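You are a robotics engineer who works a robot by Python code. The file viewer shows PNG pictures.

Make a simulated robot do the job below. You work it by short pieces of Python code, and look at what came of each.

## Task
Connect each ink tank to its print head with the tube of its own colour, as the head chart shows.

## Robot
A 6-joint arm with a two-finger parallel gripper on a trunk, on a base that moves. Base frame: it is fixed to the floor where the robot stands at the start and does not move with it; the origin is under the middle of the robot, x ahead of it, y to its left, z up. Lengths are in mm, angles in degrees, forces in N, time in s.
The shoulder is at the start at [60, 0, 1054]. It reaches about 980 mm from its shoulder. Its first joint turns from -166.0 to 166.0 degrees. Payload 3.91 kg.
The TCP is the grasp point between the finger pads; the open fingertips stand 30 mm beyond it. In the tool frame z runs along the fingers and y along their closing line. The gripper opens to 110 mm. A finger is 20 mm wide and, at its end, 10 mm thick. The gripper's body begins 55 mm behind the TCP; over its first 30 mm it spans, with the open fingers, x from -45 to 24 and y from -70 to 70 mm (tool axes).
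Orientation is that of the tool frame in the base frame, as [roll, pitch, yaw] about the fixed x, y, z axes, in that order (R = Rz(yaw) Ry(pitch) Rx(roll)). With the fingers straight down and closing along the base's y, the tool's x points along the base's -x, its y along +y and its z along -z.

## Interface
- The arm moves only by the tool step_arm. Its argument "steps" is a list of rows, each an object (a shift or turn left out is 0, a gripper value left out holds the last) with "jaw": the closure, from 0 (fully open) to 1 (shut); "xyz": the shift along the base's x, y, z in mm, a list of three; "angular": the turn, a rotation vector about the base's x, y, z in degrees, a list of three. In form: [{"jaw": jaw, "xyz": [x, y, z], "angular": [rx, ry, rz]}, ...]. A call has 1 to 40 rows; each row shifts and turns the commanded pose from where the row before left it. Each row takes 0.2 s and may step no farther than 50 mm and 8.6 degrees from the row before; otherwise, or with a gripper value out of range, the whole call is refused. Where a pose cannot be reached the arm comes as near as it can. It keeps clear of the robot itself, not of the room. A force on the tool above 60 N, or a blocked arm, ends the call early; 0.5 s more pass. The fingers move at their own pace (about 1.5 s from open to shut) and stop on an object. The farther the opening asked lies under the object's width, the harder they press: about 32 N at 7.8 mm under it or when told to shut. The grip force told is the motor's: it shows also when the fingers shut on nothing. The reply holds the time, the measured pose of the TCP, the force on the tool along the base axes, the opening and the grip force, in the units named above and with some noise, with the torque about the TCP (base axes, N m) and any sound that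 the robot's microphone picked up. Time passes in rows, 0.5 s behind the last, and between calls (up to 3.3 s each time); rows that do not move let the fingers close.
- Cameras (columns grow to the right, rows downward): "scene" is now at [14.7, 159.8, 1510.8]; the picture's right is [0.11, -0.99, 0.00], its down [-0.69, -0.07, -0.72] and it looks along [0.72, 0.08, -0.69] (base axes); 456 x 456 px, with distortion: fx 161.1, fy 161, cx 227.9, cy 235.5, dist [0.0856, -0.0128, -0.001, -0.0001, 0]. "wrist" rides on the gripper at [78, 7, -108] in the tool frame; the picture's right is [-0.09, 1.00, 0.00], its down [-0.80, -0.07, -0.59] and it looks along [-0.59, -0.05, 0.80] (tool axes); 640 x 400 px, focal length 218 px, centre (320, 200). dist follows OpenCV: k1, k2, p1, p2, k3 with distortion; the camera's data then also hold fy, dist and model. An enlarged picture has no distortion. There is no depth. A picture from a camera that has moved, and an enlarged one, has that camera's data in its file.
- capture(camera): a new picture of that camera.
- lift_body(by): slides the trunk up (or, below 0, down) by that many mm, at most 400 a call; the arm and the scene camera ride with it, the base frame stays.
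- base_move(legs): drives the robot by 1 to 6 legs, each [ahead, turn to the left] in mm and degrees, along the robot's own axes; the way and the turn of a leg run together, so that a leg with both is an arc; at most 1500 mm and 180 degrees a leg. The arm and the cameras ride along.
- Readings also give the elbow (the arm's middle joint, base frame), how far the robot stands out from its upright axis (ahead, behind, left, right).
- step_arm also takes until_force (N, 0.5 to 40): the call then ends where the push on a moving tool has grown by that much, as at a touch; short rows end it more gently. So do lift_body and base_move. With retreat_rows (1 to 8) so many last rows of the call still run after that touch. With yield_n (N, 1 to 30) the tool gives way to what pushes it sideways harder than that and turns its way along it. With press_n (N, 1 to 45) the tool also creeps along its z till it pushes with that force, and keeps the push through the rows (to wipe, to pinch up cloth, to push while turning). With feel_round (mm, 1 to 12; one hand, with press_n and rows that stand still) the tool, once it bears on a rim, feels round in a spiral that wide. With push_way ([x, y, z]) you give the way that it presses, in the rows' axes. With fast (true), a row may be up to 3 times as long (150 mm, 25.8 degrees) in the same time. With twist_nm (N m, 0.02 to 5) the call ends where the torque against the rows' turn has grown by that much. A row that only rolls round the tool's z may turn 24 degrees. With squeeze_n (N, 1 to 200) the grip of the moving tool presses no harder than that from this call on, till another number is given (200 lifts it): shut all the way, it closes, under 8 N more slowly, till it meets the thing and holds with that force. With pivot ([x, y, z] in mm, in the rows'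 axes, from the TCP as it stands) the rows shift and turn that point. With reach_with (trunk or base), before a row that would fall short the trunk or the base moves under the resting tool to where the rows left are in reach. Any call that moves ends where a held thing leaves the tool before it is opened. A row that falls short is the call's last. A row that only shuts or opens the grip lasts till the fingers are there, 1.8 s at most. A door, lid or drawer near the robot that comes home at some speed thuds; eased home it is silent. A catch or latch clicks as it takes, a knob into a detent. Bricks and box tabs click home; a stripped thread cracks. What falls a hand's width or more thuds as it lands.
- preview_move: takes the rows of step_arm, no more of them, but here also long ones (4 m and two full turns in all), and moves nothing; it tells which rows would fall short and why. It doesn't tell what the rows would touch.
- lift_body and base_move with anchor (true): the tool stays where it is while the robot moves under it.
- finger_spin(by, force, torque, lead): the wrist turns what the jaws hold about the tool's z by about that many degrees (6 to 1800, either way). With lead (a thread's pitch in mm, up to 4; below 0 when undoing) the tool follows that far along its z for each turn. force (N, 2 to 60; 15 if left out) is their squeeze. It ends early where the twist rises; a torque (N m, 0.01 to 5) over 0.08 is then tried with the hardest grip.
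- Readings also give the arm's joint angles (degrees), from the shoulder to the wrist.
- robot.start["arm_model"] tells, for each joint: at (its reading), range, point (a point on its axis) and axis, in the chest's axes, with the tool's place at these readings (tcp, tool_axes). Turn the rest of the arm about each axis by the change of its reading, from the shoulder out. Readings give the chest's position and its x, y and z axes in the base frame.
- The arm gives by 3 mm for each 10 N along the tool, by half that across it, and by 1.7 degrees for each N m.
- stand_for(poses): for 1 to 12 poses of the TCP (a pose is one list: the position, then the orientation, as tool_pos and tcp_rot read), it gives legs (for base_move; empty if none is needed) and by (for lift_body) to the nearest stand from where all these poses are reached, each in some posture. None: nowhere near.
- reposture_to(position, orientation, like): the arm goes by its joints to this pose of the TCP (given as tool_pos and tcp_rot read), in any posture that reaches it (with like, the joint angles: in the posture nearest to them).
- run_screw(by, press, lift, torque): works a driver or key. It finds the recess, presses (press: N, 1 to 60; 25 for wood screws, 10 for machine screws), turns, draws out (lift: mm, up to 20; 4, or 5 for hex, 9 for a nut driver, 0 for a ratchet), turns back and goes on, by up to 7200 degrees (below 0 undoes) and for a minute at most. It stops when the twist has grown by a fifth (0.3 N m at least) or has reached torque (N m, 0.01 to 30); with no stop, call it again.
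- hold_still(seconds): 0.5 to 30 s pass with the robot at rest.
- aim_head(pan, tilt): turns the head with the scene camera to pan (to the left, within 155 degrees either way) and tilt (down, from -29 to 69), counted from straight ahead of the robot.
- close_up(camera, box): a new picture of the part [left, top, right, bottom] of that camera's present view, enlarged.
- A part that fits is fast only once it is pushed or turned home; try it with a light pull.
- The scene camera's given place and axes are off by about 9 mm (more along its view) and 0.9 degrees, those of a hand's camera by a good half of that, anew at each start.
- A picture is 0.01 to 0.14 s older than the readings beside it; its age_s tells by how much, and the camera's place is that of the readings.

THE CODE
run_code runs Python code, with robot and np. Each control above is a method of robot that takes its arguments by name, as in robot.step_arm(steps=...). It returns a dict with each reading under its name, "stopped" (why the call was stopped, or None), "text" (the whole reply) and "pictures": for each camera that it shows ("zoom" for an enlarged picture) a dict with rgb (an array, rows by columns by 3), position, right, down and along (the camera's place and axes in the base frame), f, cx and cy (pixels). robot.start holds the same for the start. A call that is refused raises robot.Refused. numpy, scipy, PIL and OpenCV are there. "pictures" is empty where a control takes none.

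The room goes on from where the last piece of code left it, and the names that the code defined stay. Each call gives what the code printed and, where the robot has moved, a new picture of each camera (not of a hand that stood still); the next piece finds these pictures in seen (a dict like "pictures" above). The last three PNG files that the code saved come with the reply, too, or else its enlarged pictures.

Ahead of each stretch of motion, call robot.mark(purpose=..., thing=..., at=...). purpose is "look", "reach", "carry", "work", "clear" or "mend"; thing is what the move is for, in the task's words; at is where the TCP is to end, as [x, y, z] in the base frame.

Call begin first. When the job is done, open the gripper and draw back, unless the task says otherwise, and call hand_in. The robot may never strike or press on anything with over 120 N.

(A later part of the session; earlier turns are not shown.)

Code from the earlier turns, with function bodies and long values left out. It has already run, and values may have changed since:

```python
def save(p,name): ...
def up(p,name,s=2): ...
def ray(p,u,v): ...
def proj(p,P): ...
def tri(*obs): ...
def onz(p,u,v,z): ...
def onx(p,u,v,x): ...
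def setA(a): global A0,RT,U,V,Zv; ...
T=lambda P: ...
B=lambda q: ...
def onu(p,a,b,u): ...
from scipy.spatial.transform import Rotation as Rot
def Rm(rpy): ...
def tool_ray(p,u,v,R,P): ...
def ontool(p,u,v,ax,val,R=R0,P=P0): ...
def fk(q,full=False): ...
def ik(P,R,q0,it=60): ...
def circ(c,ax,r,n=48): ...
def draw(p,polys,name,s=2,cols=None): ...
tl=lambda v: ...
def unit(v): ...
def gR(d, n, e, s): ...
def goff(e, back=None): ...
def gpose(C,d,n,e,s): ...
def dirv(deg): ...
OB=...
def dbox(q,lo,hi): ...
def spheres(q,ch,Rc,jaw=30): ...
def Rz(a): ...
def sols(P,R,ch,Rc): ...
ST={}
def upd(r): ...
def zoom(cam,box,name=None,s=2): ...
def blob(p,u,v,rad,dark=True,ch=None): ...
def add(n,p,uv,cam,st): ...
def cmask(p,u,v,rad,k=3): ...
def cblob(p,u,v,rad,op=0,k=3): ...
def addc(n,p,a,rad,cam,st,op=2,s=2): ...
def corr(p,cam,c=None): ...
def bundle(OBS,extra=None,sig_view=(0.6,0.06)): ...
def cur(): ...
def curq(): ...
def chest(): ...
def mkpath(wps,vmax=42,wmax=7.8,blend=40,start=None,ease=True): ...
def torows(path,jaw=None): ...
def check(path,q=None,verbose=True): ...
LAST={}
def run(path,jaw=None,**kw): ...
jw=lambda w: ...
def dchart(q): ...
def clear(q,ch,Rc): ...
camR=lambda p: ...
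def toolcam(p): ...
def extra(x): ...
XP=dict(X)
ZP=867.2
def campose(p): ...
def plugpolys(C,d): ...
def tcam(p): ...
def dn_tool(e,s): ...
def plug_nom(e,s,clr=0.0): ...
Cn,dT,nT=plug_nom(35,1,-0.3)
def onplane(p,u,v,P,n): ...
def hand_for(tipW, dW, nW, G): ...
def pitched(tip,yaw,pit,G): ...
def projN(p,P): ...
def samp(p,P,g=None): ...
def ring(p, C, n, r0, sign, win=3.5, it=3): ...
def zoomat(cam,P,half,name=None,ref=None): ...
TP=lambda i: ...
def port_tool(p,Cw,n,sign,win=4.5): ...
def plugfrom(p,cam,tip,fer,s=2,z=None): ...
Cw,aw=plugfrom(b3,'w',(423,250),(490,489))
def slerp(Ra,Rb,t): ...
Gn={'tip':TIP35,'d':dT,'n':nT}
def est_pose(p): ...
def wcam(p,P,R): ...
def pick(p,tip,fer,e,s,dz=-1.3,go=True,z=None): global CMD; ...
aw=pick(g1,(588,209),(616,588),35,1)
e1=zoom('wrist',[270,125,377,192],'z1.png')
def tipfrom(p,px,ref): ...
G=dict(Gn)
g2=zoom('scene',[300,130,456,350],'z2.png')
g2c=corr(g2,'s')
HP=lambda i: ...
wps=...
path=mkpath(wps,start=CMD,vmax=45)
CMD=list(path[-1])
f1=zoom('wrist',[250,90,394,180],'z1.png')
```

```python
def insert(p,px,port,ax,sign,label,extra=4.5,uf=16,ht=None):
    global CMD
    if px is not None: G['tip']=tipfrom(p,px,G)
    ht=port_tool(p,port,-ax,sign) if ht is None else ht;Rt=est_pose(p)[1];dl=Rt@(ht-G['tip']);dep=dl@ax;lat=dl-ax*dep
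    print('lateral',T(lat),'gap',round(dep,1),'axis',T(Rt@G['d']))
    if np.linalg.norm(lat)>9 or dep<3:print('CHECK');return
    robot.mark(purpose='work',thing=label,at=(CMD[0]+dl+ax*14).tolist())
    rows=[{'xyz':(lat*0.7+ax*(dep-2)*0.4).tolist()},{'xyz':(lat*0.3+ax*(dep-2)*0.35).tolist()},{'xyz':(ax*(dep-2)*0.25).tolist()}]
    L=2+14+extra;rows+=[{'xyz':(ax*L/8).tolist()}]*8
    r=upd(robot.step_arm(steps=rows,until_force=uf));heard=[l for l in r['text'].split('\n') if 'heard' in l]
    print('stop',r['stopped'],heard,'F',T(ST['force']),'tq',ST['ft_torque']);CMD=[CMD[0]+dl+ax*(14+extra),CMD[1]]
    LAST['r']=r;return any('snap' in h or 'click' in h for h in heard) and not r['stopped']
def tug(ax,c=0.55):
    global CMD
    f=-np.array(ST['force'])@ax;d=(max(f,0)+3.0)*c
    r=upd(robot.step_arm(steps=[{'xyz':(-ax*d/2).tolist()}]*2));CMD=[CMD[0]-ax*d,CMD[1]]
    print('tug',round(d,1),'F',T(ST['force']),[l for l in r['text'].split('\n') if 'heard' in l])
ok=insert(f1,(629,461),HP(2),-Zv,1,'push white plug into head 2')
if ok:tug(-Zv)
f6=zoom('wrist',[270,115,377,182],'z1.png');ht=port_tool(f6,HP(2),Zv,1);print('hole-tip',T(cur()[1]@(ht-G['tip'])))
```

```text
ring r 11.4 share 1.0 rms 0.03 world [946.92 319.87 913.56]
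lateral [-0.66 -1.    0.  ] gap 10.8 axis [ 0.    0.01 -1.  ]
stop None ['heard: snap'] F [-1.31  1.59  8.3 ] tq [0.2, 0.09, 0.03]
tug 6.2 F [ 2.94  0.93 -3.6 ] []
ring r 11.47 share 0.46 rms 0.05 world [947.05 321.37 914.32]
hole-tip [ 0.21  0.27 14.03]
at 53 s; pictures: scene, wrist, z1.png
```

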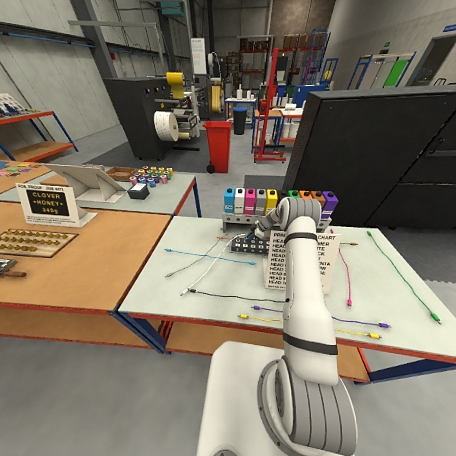

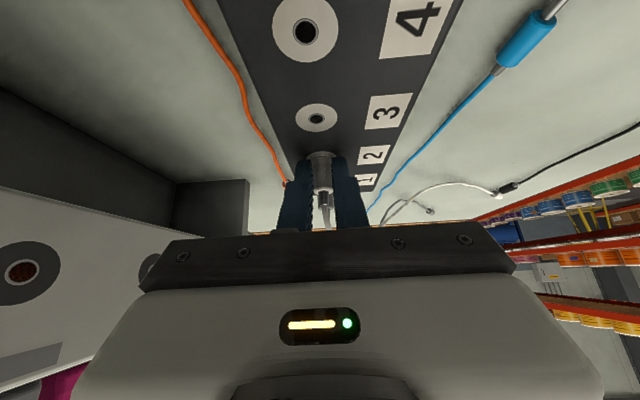

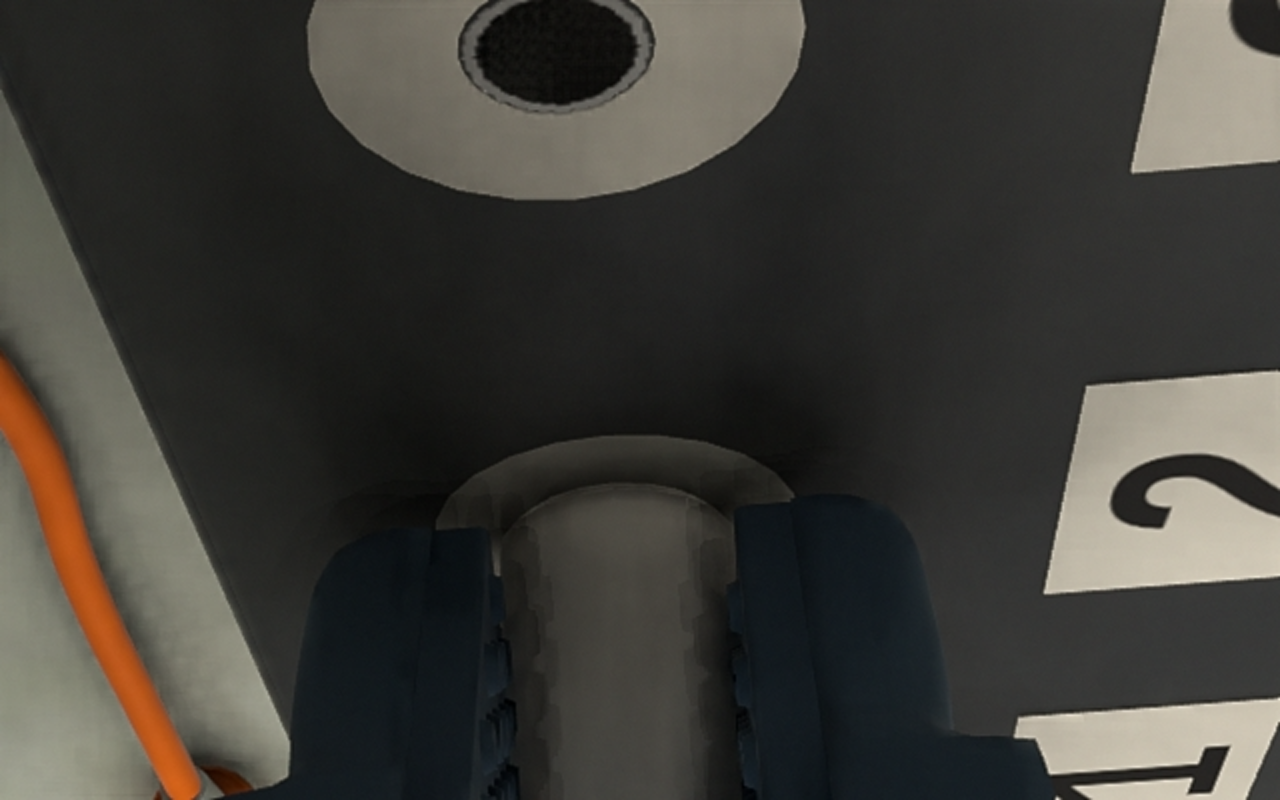

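```python
def release(label,w=27):
    global CMD
    P,R=CMD;robot.mark(purpose='clear',thing=label,at=(P-R[:,2]*35).tolist())
    upd(robot.step_arm(steps=[{'jaw':jw(w)}]));Pm,Rm_=cur();Pc,Rc_=campose(robot.capture(camera='wrist')['pictures']['wrist']);CMD=[(Pm+Pc+P)/3,R]
C=XP['p_blkR'].copy();C[2]=ZP;Pg,Rg=gpose(C,dirv(-90),Zv,35,1)
def planA():
    P,R=CMD
    return mkpath([(P-R[:,2]*20+[0,0,30],R),(B([900,350,1090]),slerp(R,Rg,0.25)),(B([700,350,1100]),slerp(R,Rg,0.7)),(B([600,130,1000]),Rg),(Pg+[0,0,45],Rg)],start=CMD)
qs=check(planA())
```

```text
rows 20 ikerr 0.0 qmin [ -31.   24.   74.  -84.   54. -119.] qmax [  1.  59. 140.  44.  61.   5.] qend [-10.  47. 137. -84.  54.   5.] maxstep [ 4.  5.  6. 10.  3. 10.] {'chart': (37, 'fore', 0), 'rack': (53, 'body', 0), 'bar': (24, 'finger', 0), 'table': (56, 'finger', 20)}
at 53 s; pictures: none, as the robot has not moved
```

```python
release('white plug in head 2')
path=planA();robot.mark(purpose='reach',thing='black tube, head end',at=Pg.tolist());r=run(path);CMD=list(path[-1])
g1=zoom('wrist',[245,140,415,246],'z1.png')
```

```text
t 57.9 stop None err [ 1.12 -1.35  0.1 ] 0.31 F [0.28 0.35 1.  ] w 27.3 q [ -9.  47. 137. -84.  54.   4.] chest z 1173.1
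at 58 s; pictures: scene, wrist, z1.png
```

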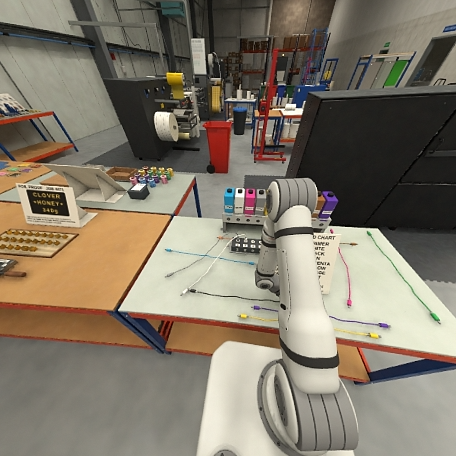

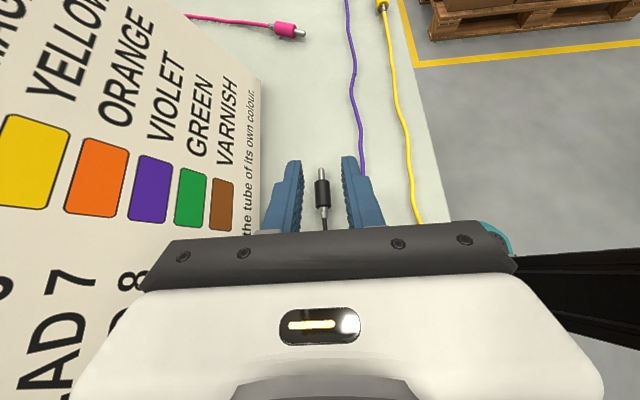

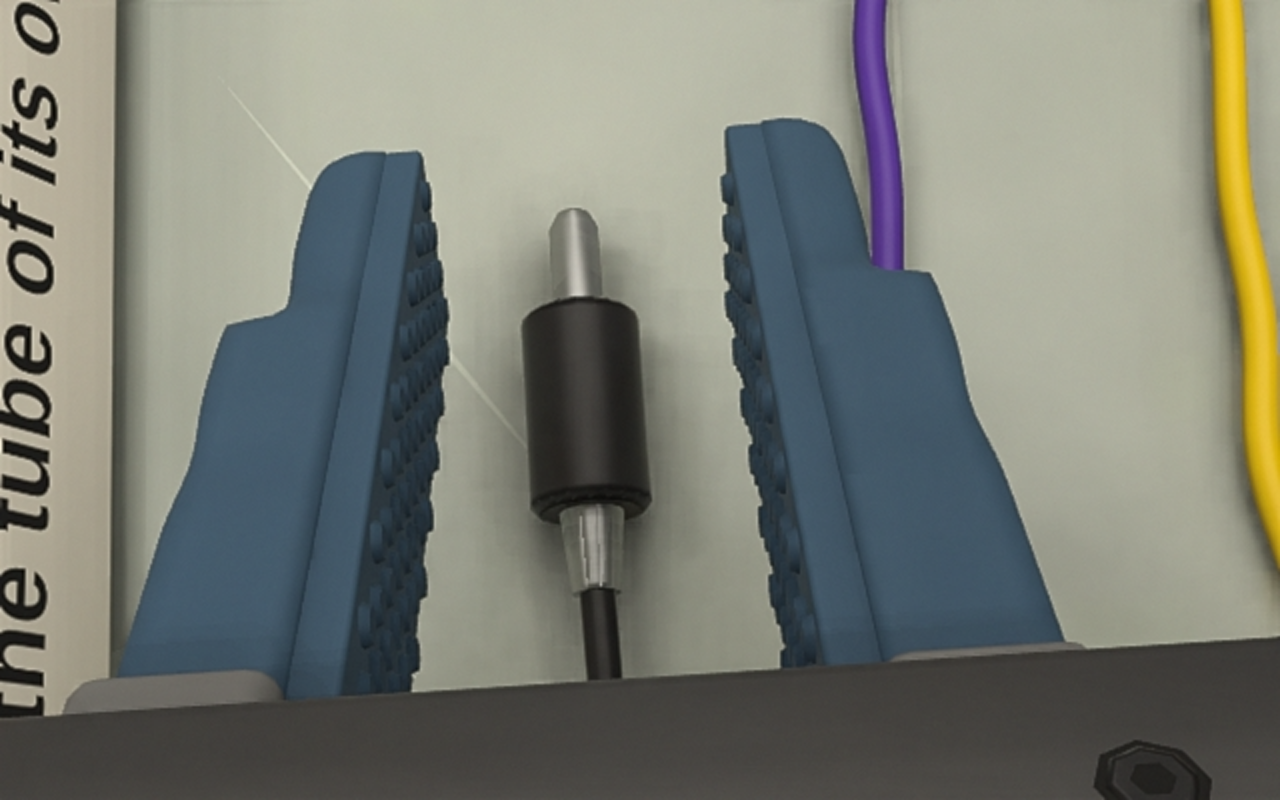

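```python
a=pick(g1,(574,208),(599,590),35,1)
gripok=lambda:12.4<ST['gripper_width']<14.2 and ST['gripper_force']>25
assert gripok()
G=dict(Gn)
wps=[pitched([612,25,930],-90,0,G),pitched([625,30,1070],-90,8,G),pitched([720,260,1130],-80,35,G),pitched([870,350,1050],-80,70,G),pitched(T(HP(3))+[0,0,50],-90,90,G),pitched(T(HP(3))+[0,0,10],-90,90,G)]
path=mkpath(wps,start=CMD);qs=check(path)
print([clear(q,*chest())['chart'] for q in qs])
```

```text
plug [615.84  54.3  867.2 ] dir -89.8 len 50.4
delta [  1.73  -1.42 -46.38] [-0.32 -0.19  0.29]
rows 5 ikerr 0.0 qmin [ -9.  46. 134. -88.  54.   4.] qmax [ -9.  55. 137. -84.  54.  10.] qend [ -9.  55. 134. -88.  54.  10.] maxstep [0. 2. 1. 1. 0. 2.] {'chart': (26, 'body', 5), 'rack': (370, 'fore', 5), 'bar': (218, 'body', 5), 'table': (10, 'finger', 5)}
t 59.1 stop None err [0.8  1.32 0.5 ] 0.28 F [ 0.78 -0.16  2.7 ] w 27.1 q [-10.  55. 134. -87.  54.  10.] chest z 1173.2
grip 13.4 31.8 F [-2.31  1.18  5.  ]
rows 22 ikerr 0.0 qmin [ -21.   11.   73.  -88.   53. -120.] qmax [  4.  58. 140.  41.  61.  10.] qend [   4.   58.   73.   41.   60. -120.] maxstep [ 4.  8.  6.  9.  2. 10.] {'chart': (26, 'body', 0), 'rack': (53, 'body', 21), 'bar': (48, 'finger', 22), 'table': (10, 'finger', 0)}
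[(26, 'body'), (32, 'body'), (50, 'body'), (71, 'body'), (90, 'body'), (110, 'body'), (125, 'body'), (126, 'finger'), (119, 'finger'), (113, 'finger'), (106, 'finger'), (108, 'finger'), (109, 'finger'), (101, 'finger'), (96, 'finger'), (92, 'cam'), (68, 'cam'), (54, 'cam'), (43, 'body'), (40, 'body'), (59, 'body'), (59, 'fore'), (52, 'fore')]
at 60 s; pictures: scene, wrist
```

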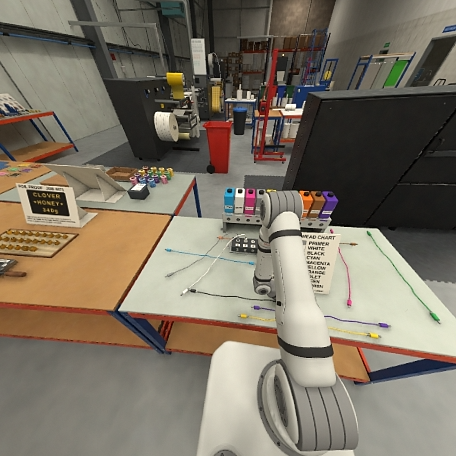

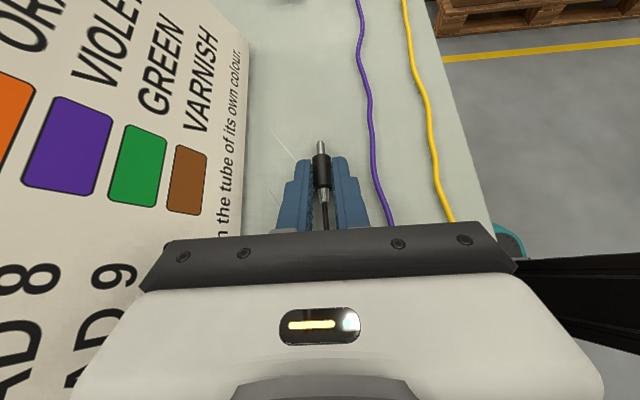

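```python
wps[3]=pitched([890,345,1070],-80,70,G)
path=mkpath(wps,start=CMD);qs=check(path)
robot.mark(purpose='carry',thing='black tube to head 3',at=hand_for(HP(3)-[0,0,14],-Zv,dirv(-90),G)[0].tolist())
r=run(path);CMD=list(path[-1])
f1=zoom('wrist',[250,90,394,180],'z1.png')
f2=zoom('scene',[150,190,290,330],'z2.png')
```

```text
rows 23 ikerr 0.0 qmin [ -21.   11.   73.  -88.   53. -120.] qmax [  4.  58. 140.  41.  62.  10.] qend [   4.   58.   73.   41.   60. -120.] maxstep [ 4.  8.  7.  9.  2. 10.] {'chart': (26, 'body', 0), 'rack': (53, 'body', 22), 'bar': (48, 'finger', 23), 'table': (10, 'finger', 0)}
t 65.0 stop None err [ 0.27 -0.37  0.01] 0.6 F [ 0.98  0.82 -0.7 ] w 13.4 q [   4.   57.   73.   41.   60. -120.] chest z 1173.1
at 65 s; pictures: scene, wrist, z1.png, z2.png
```

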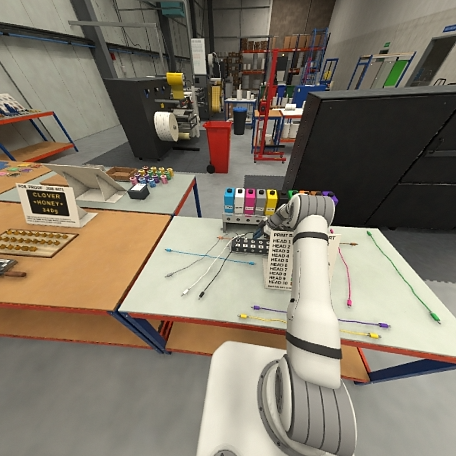

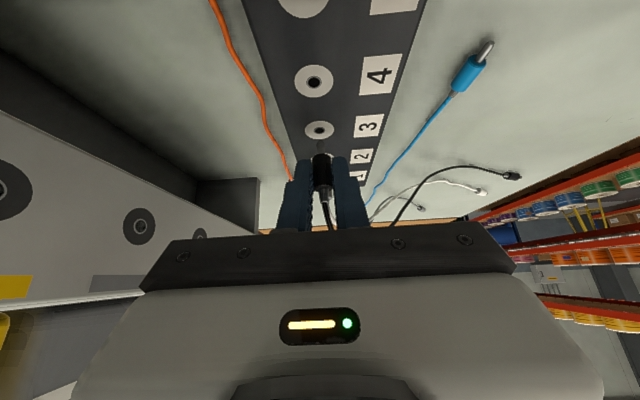

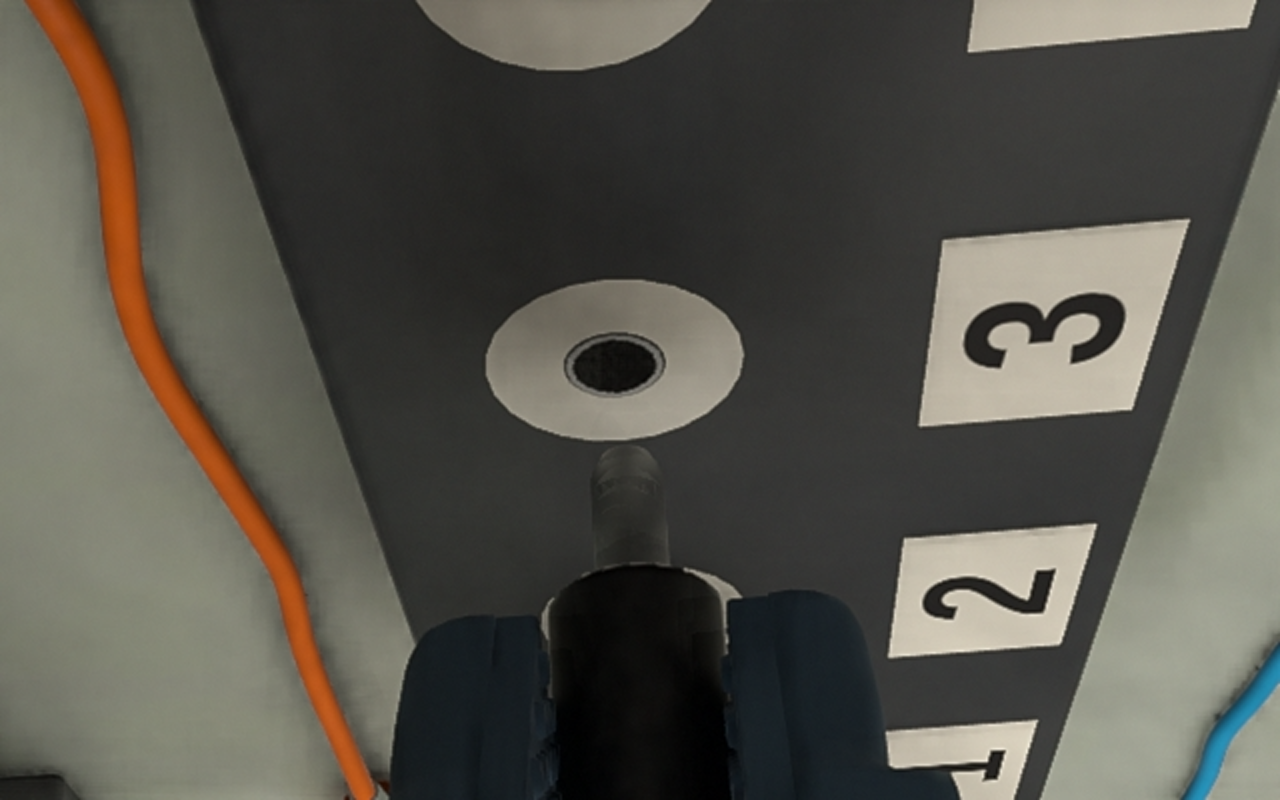

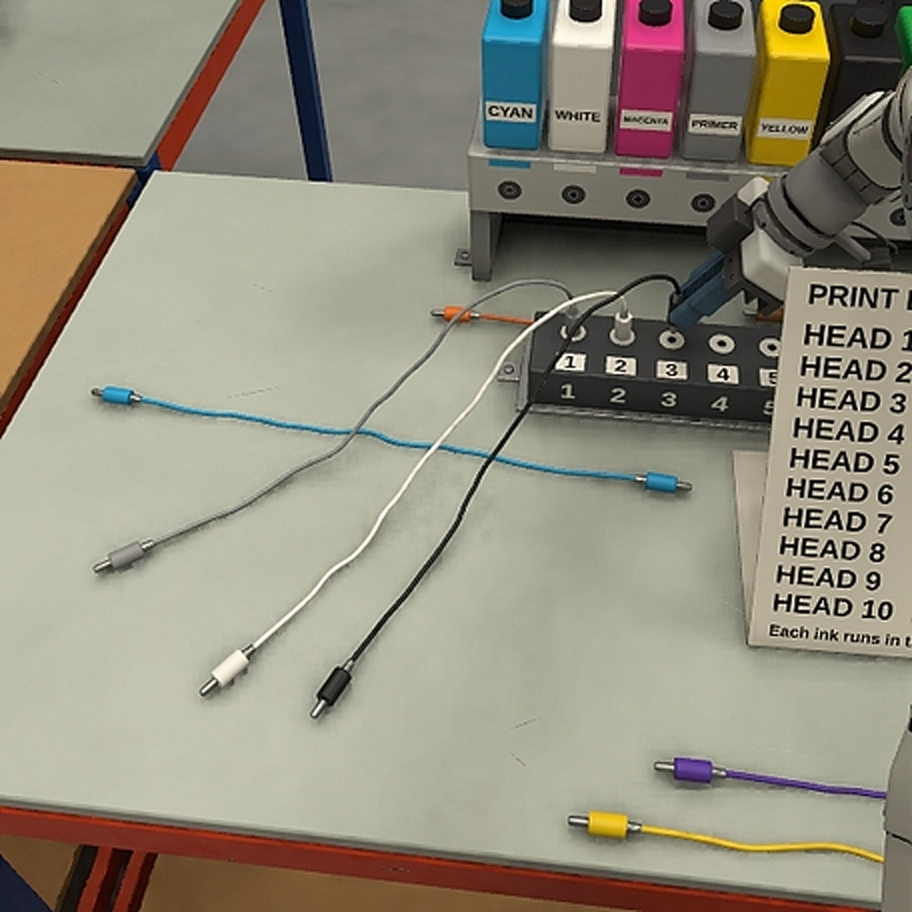

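```python
ok=insert(f1,(626,445),HP(3),-Zv,1,'push black plug into head 3')
if ok:tug(-Zv)
f6=zoom('wrist',[270,115,377,182]);ht=port_tool(f6,HP(3),Zv,1);print('hole-tip',T(cur()[1]@(ht-G['tip'])))
plugfrom(f2,'s',(691,487),(639,479));plugfrom(f2,'s',(91,391),(142,399))
```

```text
ring r 11.57 share 1.0 rms 0.04 world [946.91 275.37 915.2 ]
lateral [0.69 0.16 0.  ] gap 9.6 axis [ 0.   -0.01 -1.  ]
stop None ['heard: snap'] F [-3.75 -1.89  8.4 ] tq [0.04, 0.16, 0.08]
tug 6.3 F [-3.16 -1.5  -0.7 ] []
ring r 11.44 share 0.56 rms 0.04 world [947.28 275.15 914.04]
hole-tip [ 0.01  0.22 13.93]
plug [817.89 276.43 867.2 ] dir -94.6 len 45.3
plug [862.91 786.43 867.2 ] dir 85.2 len 51.7
at 68 s; pictures: scene, wrist, 091_zoom.png
```

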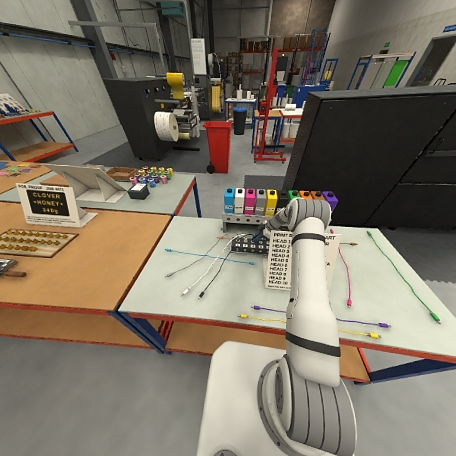

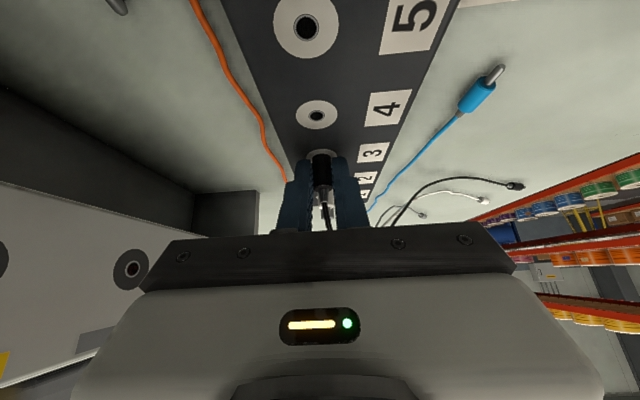

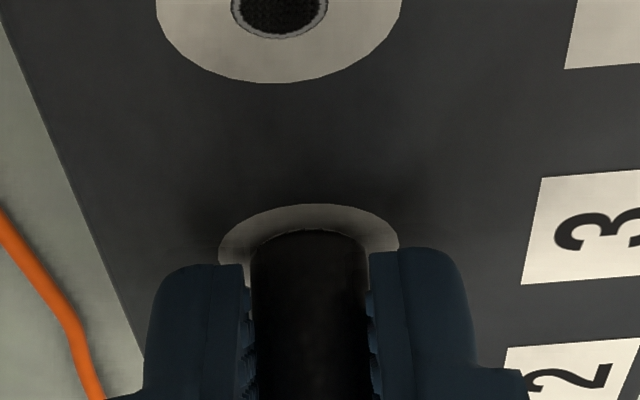

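```python
C=XP['p_cyR'].copy();C[2]=ZP;Pg,Rg=gpose(C,dirv(-94.8),Zv,35,1)
def planA():
    P,R=CMD
    return mkpath([(P-R[:,2]*20+[0,0,30],R),(B([915,285,1080]),slerp(R,Rg,0.35)),(B([830,300,1060]),slerp(R,Rg,0.85)),(Pg+[0,0,90],Rg),(Pg+[0,0,45],Rg)],start=CMD)
qs=check(planA());print([clear(q,*chest())['chart'] for q in qs])
assert min(clear(q,*chest())['chart'][0] for q in qs)>25
release('black plug in head 3')
path=planA();robot.mark(purpose='reach',thing='cyan tube, head end',at=Pg.tolist());r=run(path);CMD=list(path[-1])
g1=zoom('wrist',[245,140,415,246],'z1.png')
f2=zoom('scene',[150,190,290,330],'z2.png')
```

```text
rows 17 ikerr 0.0 qmin [ -27.   41.   72.  -46.   57. -121.] qmax [  4.  62.  88.  42.  78. -30.] qend [-27.  62.  84. -46.  77. -30.] maxstep [3. 5. 2. 9. 4. 9.] {'chart': (38, 'fore', 0), 'rack': (52, 'body', 0), 'bar': (26, 'finger', 0), 'table': (56, 'finger', 17)}
[(38, 'fore'), (44, 'fore'), (63, 'fore'), (57, 'body'), (46, 'body'), (43, 'body'), (49, 'body'), (57, 'body'), (64, 'body'), (71, 'cam'), (75, 'cam'), (74, 'finger'), (73, 'finger'), (74, 'finger'), (78, 'finger'), (86, 'finger'), (94, 'finger'), (97, 'finger')]
t 72.8 stop None err [-0.33  1.11 -1.1 ] 0.58 F [-0.65 -0.17 -0.8 ] w 27.0 q [-27.  62.  84. -46.  77. -30.] chest z 1173.2
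at 73 s; pictures: scene, wrist, z1.png, z2.png
```

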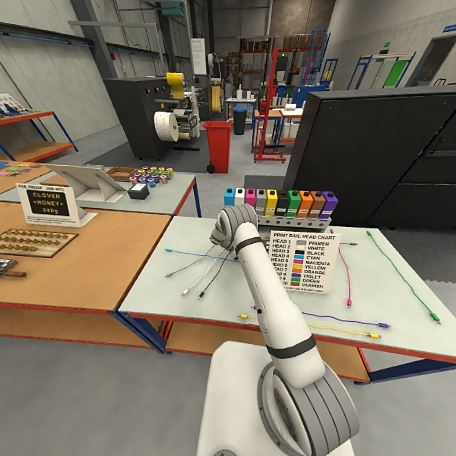

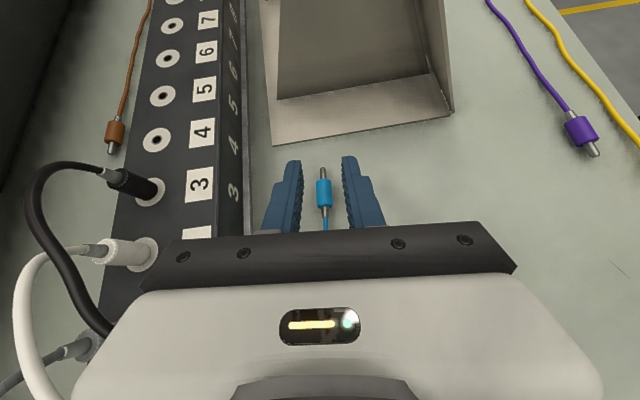

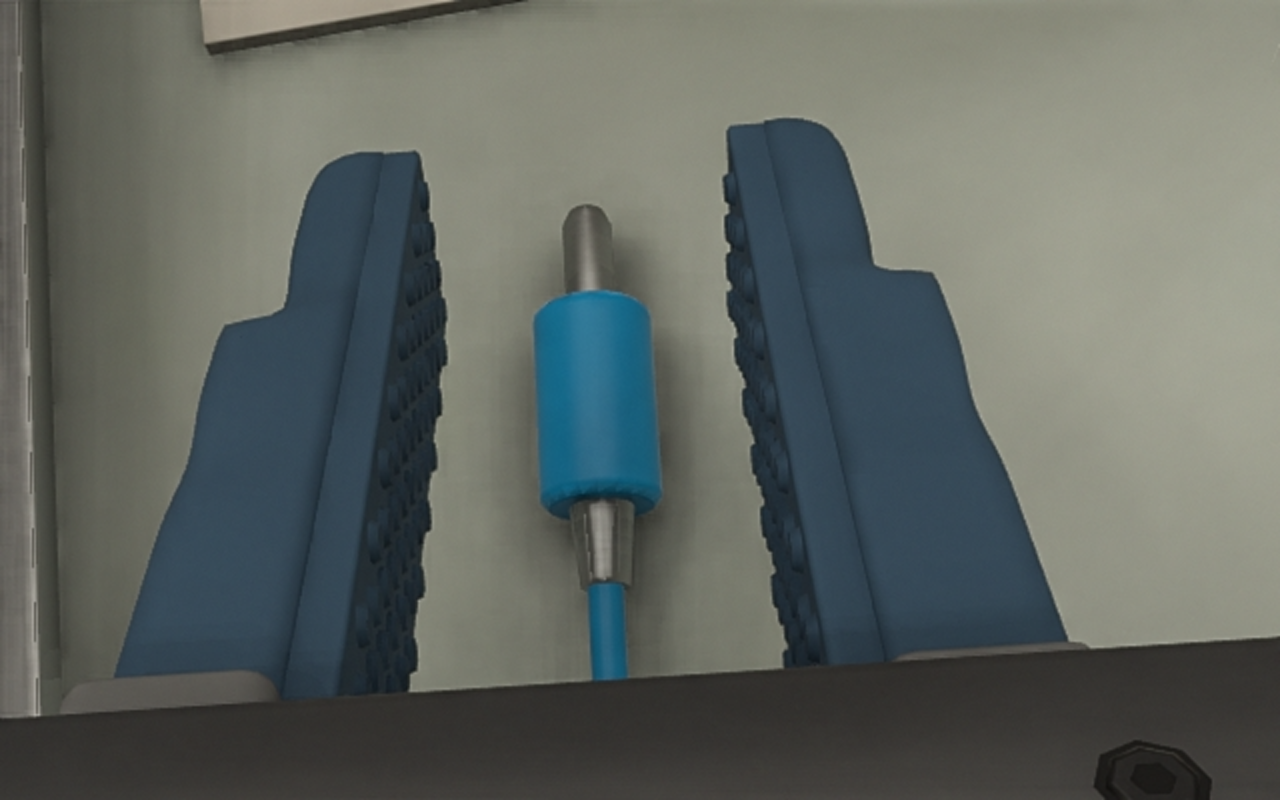

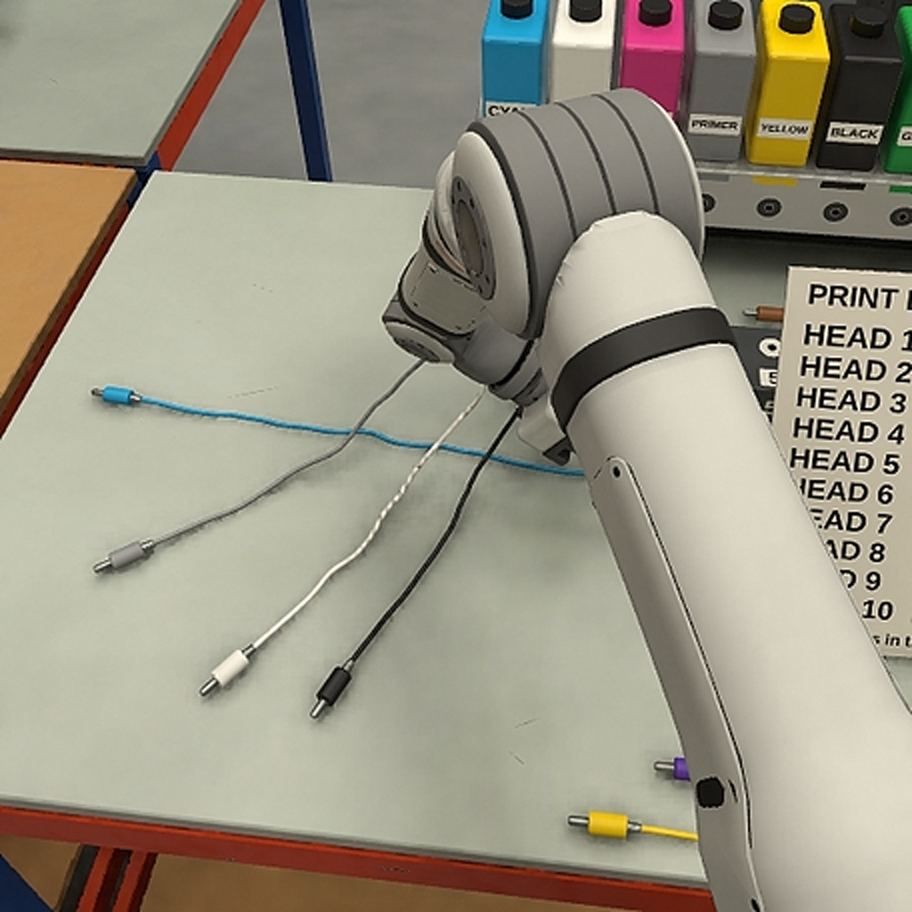

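```python
a=pick(g1,(586,205),(607,586),35,1)
assert gripok()
G=dict(Gn)
wps=[pitched([818,252,950],a,0,G),pitched([880,255,1030],-90,20,G),pitched([940,238,1030],-90,55,G),pitched(T(HP(4))+[0,0,55],-90,90,G),pitched(T(HP(4))+[0,0,10],-90,90,G)]
path=mkpath(wps,start=CMD);qs=check(path)
cl=[clear(q,*chest())['chart'] for q in qs];print(cl)
```

```text
plug [818.12 276.09 867.2 ] dir -94.9 len 50.5
delta [  0.67  -2.81 -46.  ] [ 0.47  0.09 -0.35]
rows 5 ikerr 0.0 qmin [-27.  62.  81. -46.  75. -30.] qmax [-27.  67.  84. -46.  77. -28.] qend [-27.  67.  81. -46.  75. -28.] maxstep [0. 1. 1. 0. 1. 0.] {'chart': (98, 'finger', 0), 'rack': (173, 'body', 3), 'bar': (9, 'body', 5), 'table': (10, 'finger', 5)}
t 74.0 stop None err [1.61 0.26 0.9 ] 0.29 F [ 0.13 -1.35  1.3 ] w 27.0 q [-27.  67.  81. -46.  75. -28.] chest z 1173.2
grip 13.1 31.9 F [0.02 0.61 1.  ]
rows 17 ikerr 0.0 qmin [ -27.   44.   71.  -46.   60. -121.] qmax [  8.  67.  84.  40.  78. -28.] qend [   8.   58.   71.   40.   63. -121.] maxstep [3. 5. 2. 9. 3. 8.] {'chart': (51, 'fore', 17), 'rack': (53, 'body', 16), 'bar': (9, 'body', 0), 'table': (10, 'finger', 0)}
[(110, 'cam'), (109, 'cam'), (100, 'finger'), (91, 'finger'), (87, 'finger'), (85, 'finger'), (83, 'finger'), (76, 'body'), (63, 'body'), (56, 'body'), (55, 'body'), (54, 'body'), (54, 'body'), (56, 'body'), (57, 'body'), (64, 'body'), (59, 'fore'), (51, 'fore')]
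at 75 s; pictures: scene, wrist
```

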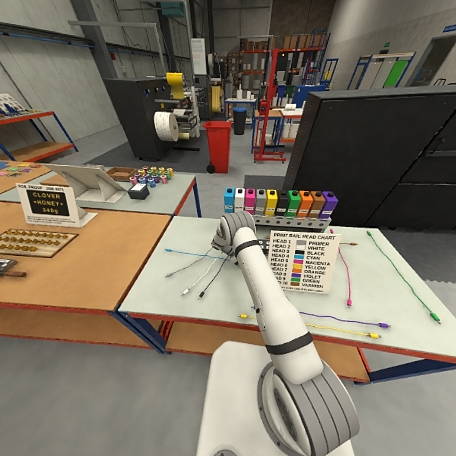

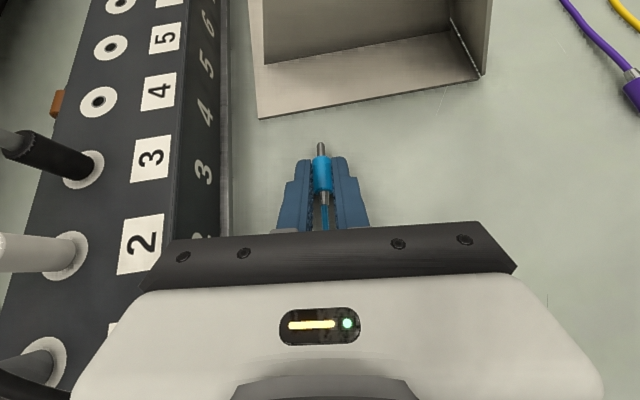

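```python
_dc=dchart
def dchart(q):
    c=OB['chart'];a=np.array([866.,0,861]);w=np.array([c['u1']-866,0,c['z1']-861]);L=np.linalg.norm(w);w=w/L
    t=np.clip((q-a)@w,0,L);p=a+t[:,None]*w;p[:,1]=np.clip(q[:,1],c['v0'],c['v1']);return np.minimum(_dc(q),np.linalg.norm(q-p,axis=1))
qs=check(path)
robot.mark(purpose='carry',thing='cyan tube to head 4',at=hand_for(HP(4)-[0,0,14],-Zv,dirv(-90),G)[0].tolist())
r=run(path);CMD=list(path[-1])
f1=zoom('wrist',[250,90,394,180],'z1.png')
f2=zoom('scene',[150,190,290,330],'z2.png')
```

```text
rows 17 ikerr 0.0 qmin [ -27.   44.   71.  -46.   60. -121.] qmax [  8.  67.  84.  40.  78. -28.] qend [   8.   58.   71.   40.   63. -121.] maxstep [3. 5. 2. 9. 3. 8.] {'chart': (44, 'body', 17), 'rack': (53, 'body', 16), 'bar': (9, 'body', 0), 'table': (10, 'finger', 0)}
t 78.5 stop None err [ 1.34 -0.01  0.71] 0.22 F [-0.22 -0.06  0.  ] w 13.1 q [   8.   58.   71.   40.   63. -121.] chest z 1173.2
at 79 s; pictures: scene, wrist, z1.png, z2.png
```

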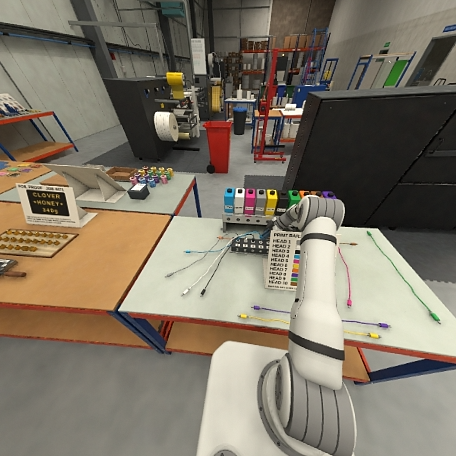

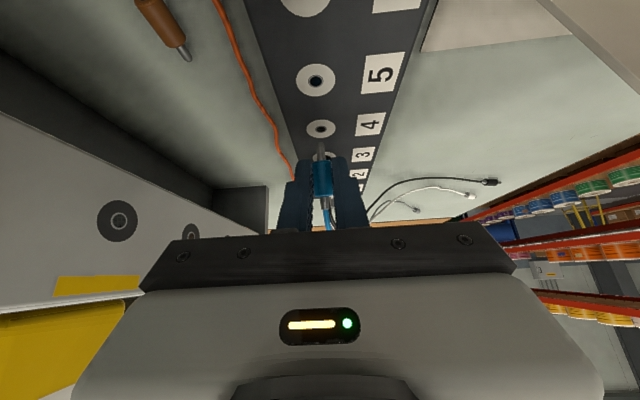

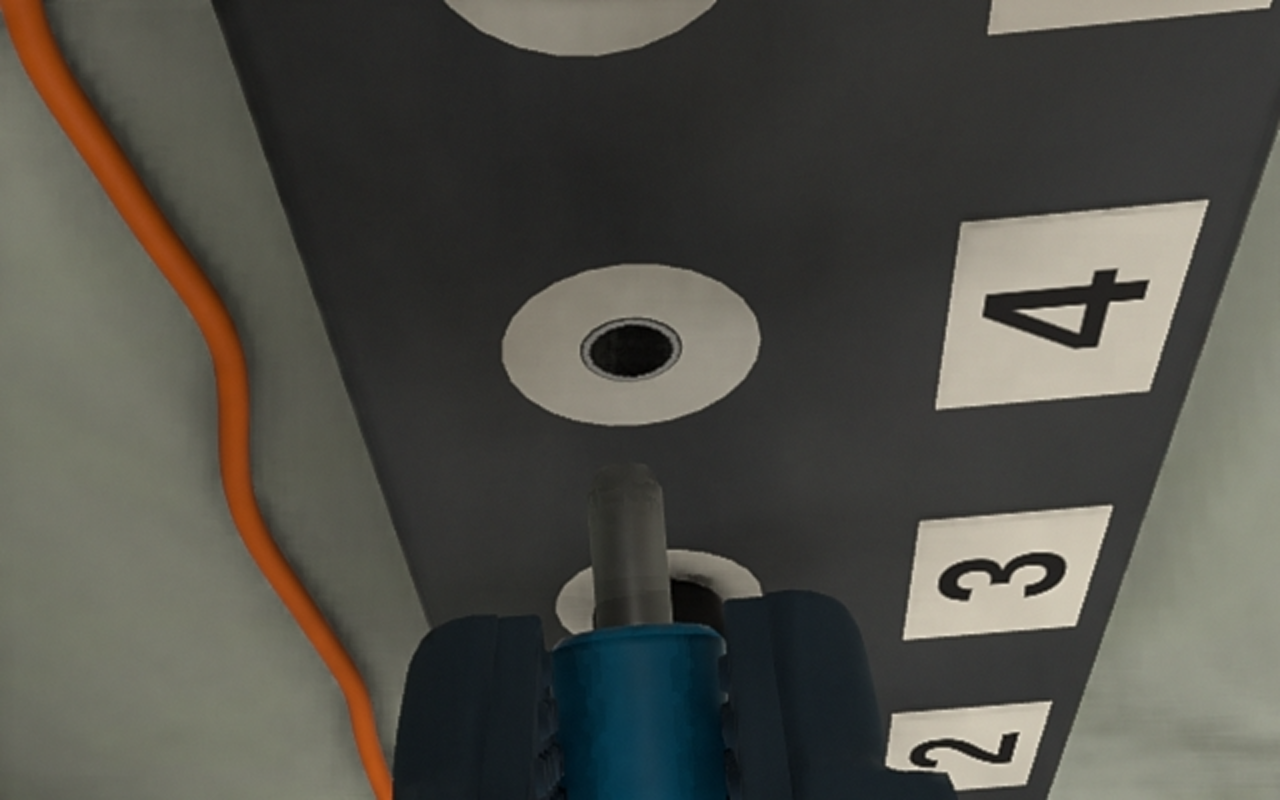

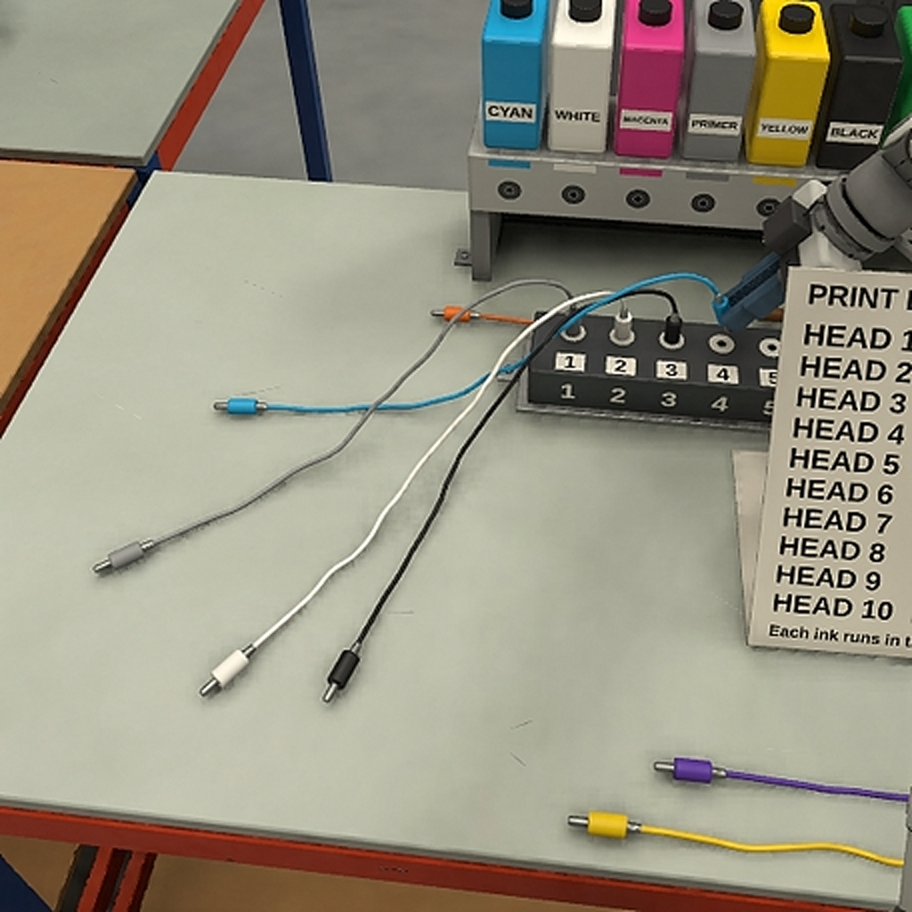

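```python
h1=zoom('wrist',[262,135,382,210],'z1.png')
h2=zoom('scene',[246,222,276,252],'z2.png')
```

```text
at 79 s; pictures: z1.png, z2.png
```

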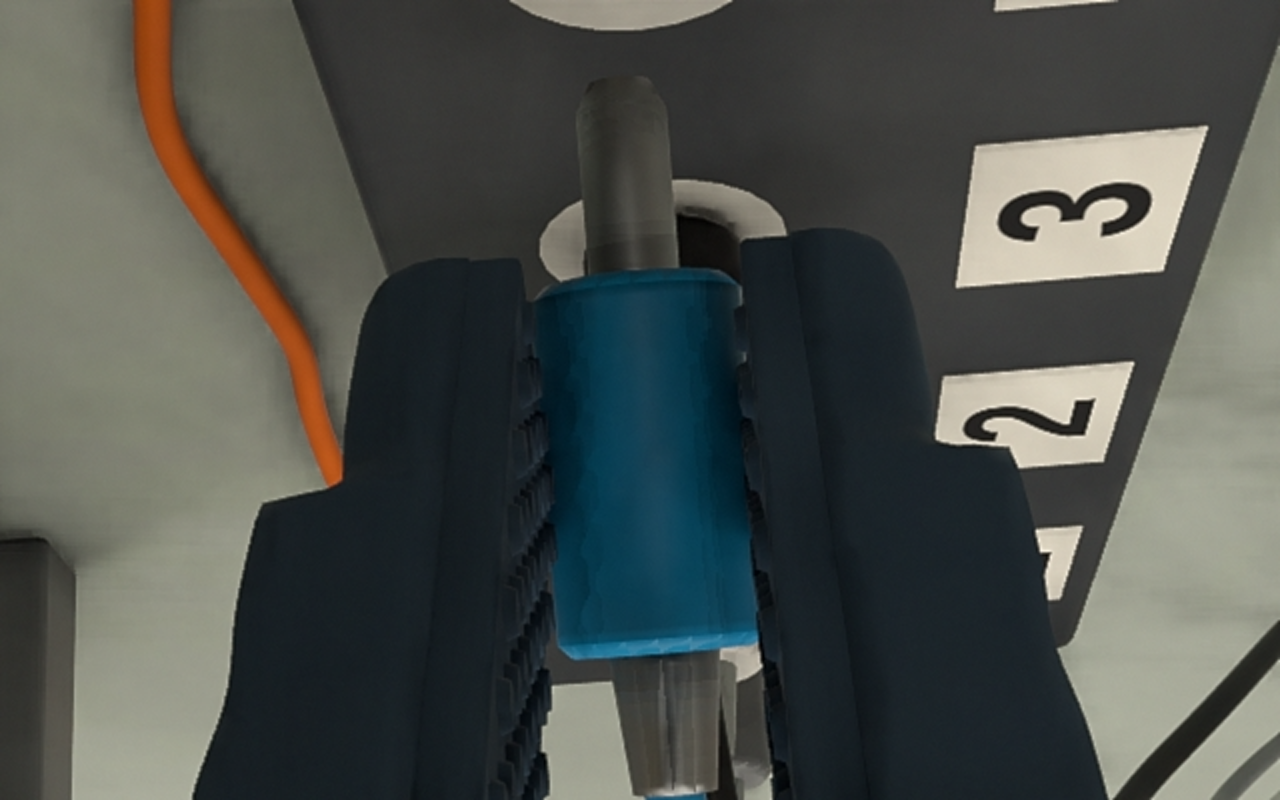

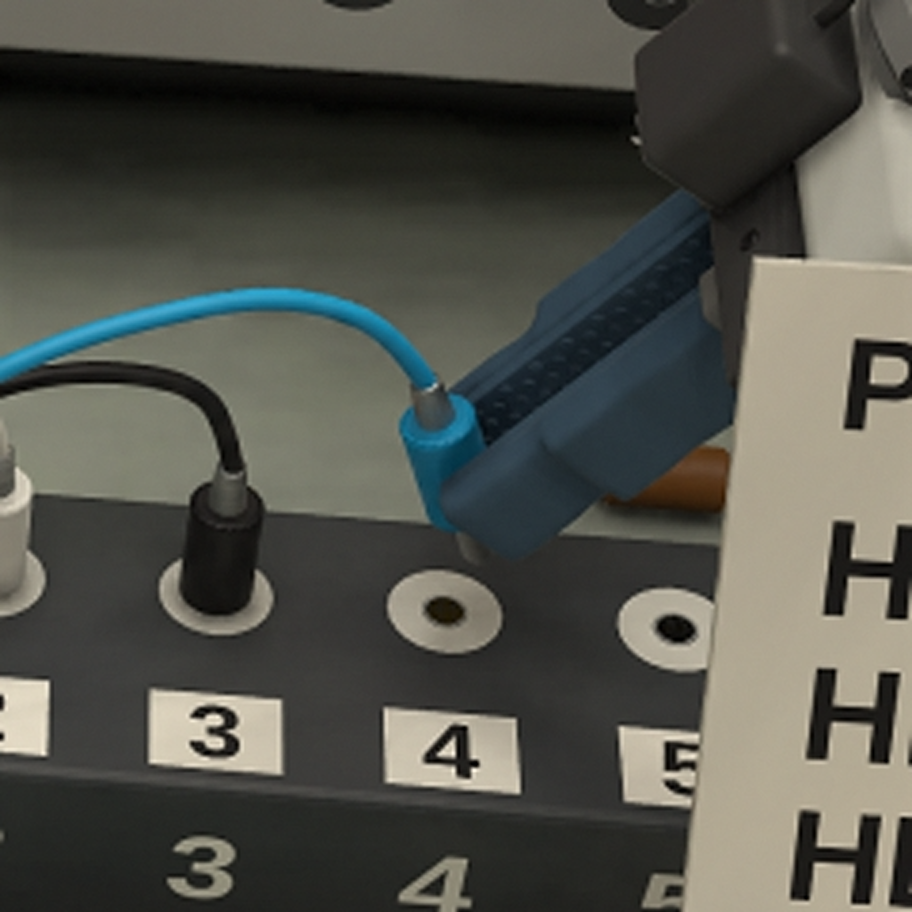

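```python
def tie(ps,Pw,uv):
    # scene picture turned a hair so that the known point Pw falls on pixel uv
    q=corr(ps,'s');d0=ray(q,*uv)[1];d1=unit(Pw-q['position']);Rr=Rot.from_rotvec(np.cross(d0,d1)).as_matrix()
    for k in('right','down','along'):q[k]=Rr@q[k]
    return q
ht=port_tool(f1,HP(4),Zv,1);Pt,Rt=campose(f1);Hw=Pt+Rt@ht
hs=tie(h2,Hw,(444/2,610/2));h1c=corr(h1,'w')
tipw,e_=tri((hs,478/2,556/2),(h1c,618/2,79/2));ferw,e2=tri((hs,427/2,386/2),(h1c,681/2,793/2))
print(T(tipw-Hw),e_,T(ferw-Hw),e2,np.linalg.norm(tipw-ferw));dw=unit(tipw-ferw);print(T(dw),np.degrees(np.arccos(-dw[2])))
Cc=ferw+dw*23;draw(h1c,plugpolys(Cc,dw),'z1.png');draw(hs,plugpolys(Cc,dw)+[circ(Hw,Zv,11.5)],'z2.png')
Ct=Rt.T@(Cc-Pt);dt=Rt.T@dw;C0=Gn['tip']-27*dT
lam=((C0-Ct)@nT)/(dt@nT);print('axes cross at',lam,'from centre; tool',Ct+lam*dt,'old along',(Ct+lam*dt-C0)@dT)
```

```text
ring r 11.42 share 1.0 rms 0.03 world [946.81 228.66 913.77]
[ 1.27 -4.73 14.88] [0.0, 0.0] [ 0.08 11.8  62.17] [0.5, 0.5] 50.11707208667191
[ 0.02 -0.33 -0.94] 19.312497373095194
axes cross at 12.336288902960407 from centre; tool [ 2.48  0.21 38.34] old along 9.644146505491028
at 79 s; pictures: z1.png, z2.png
```

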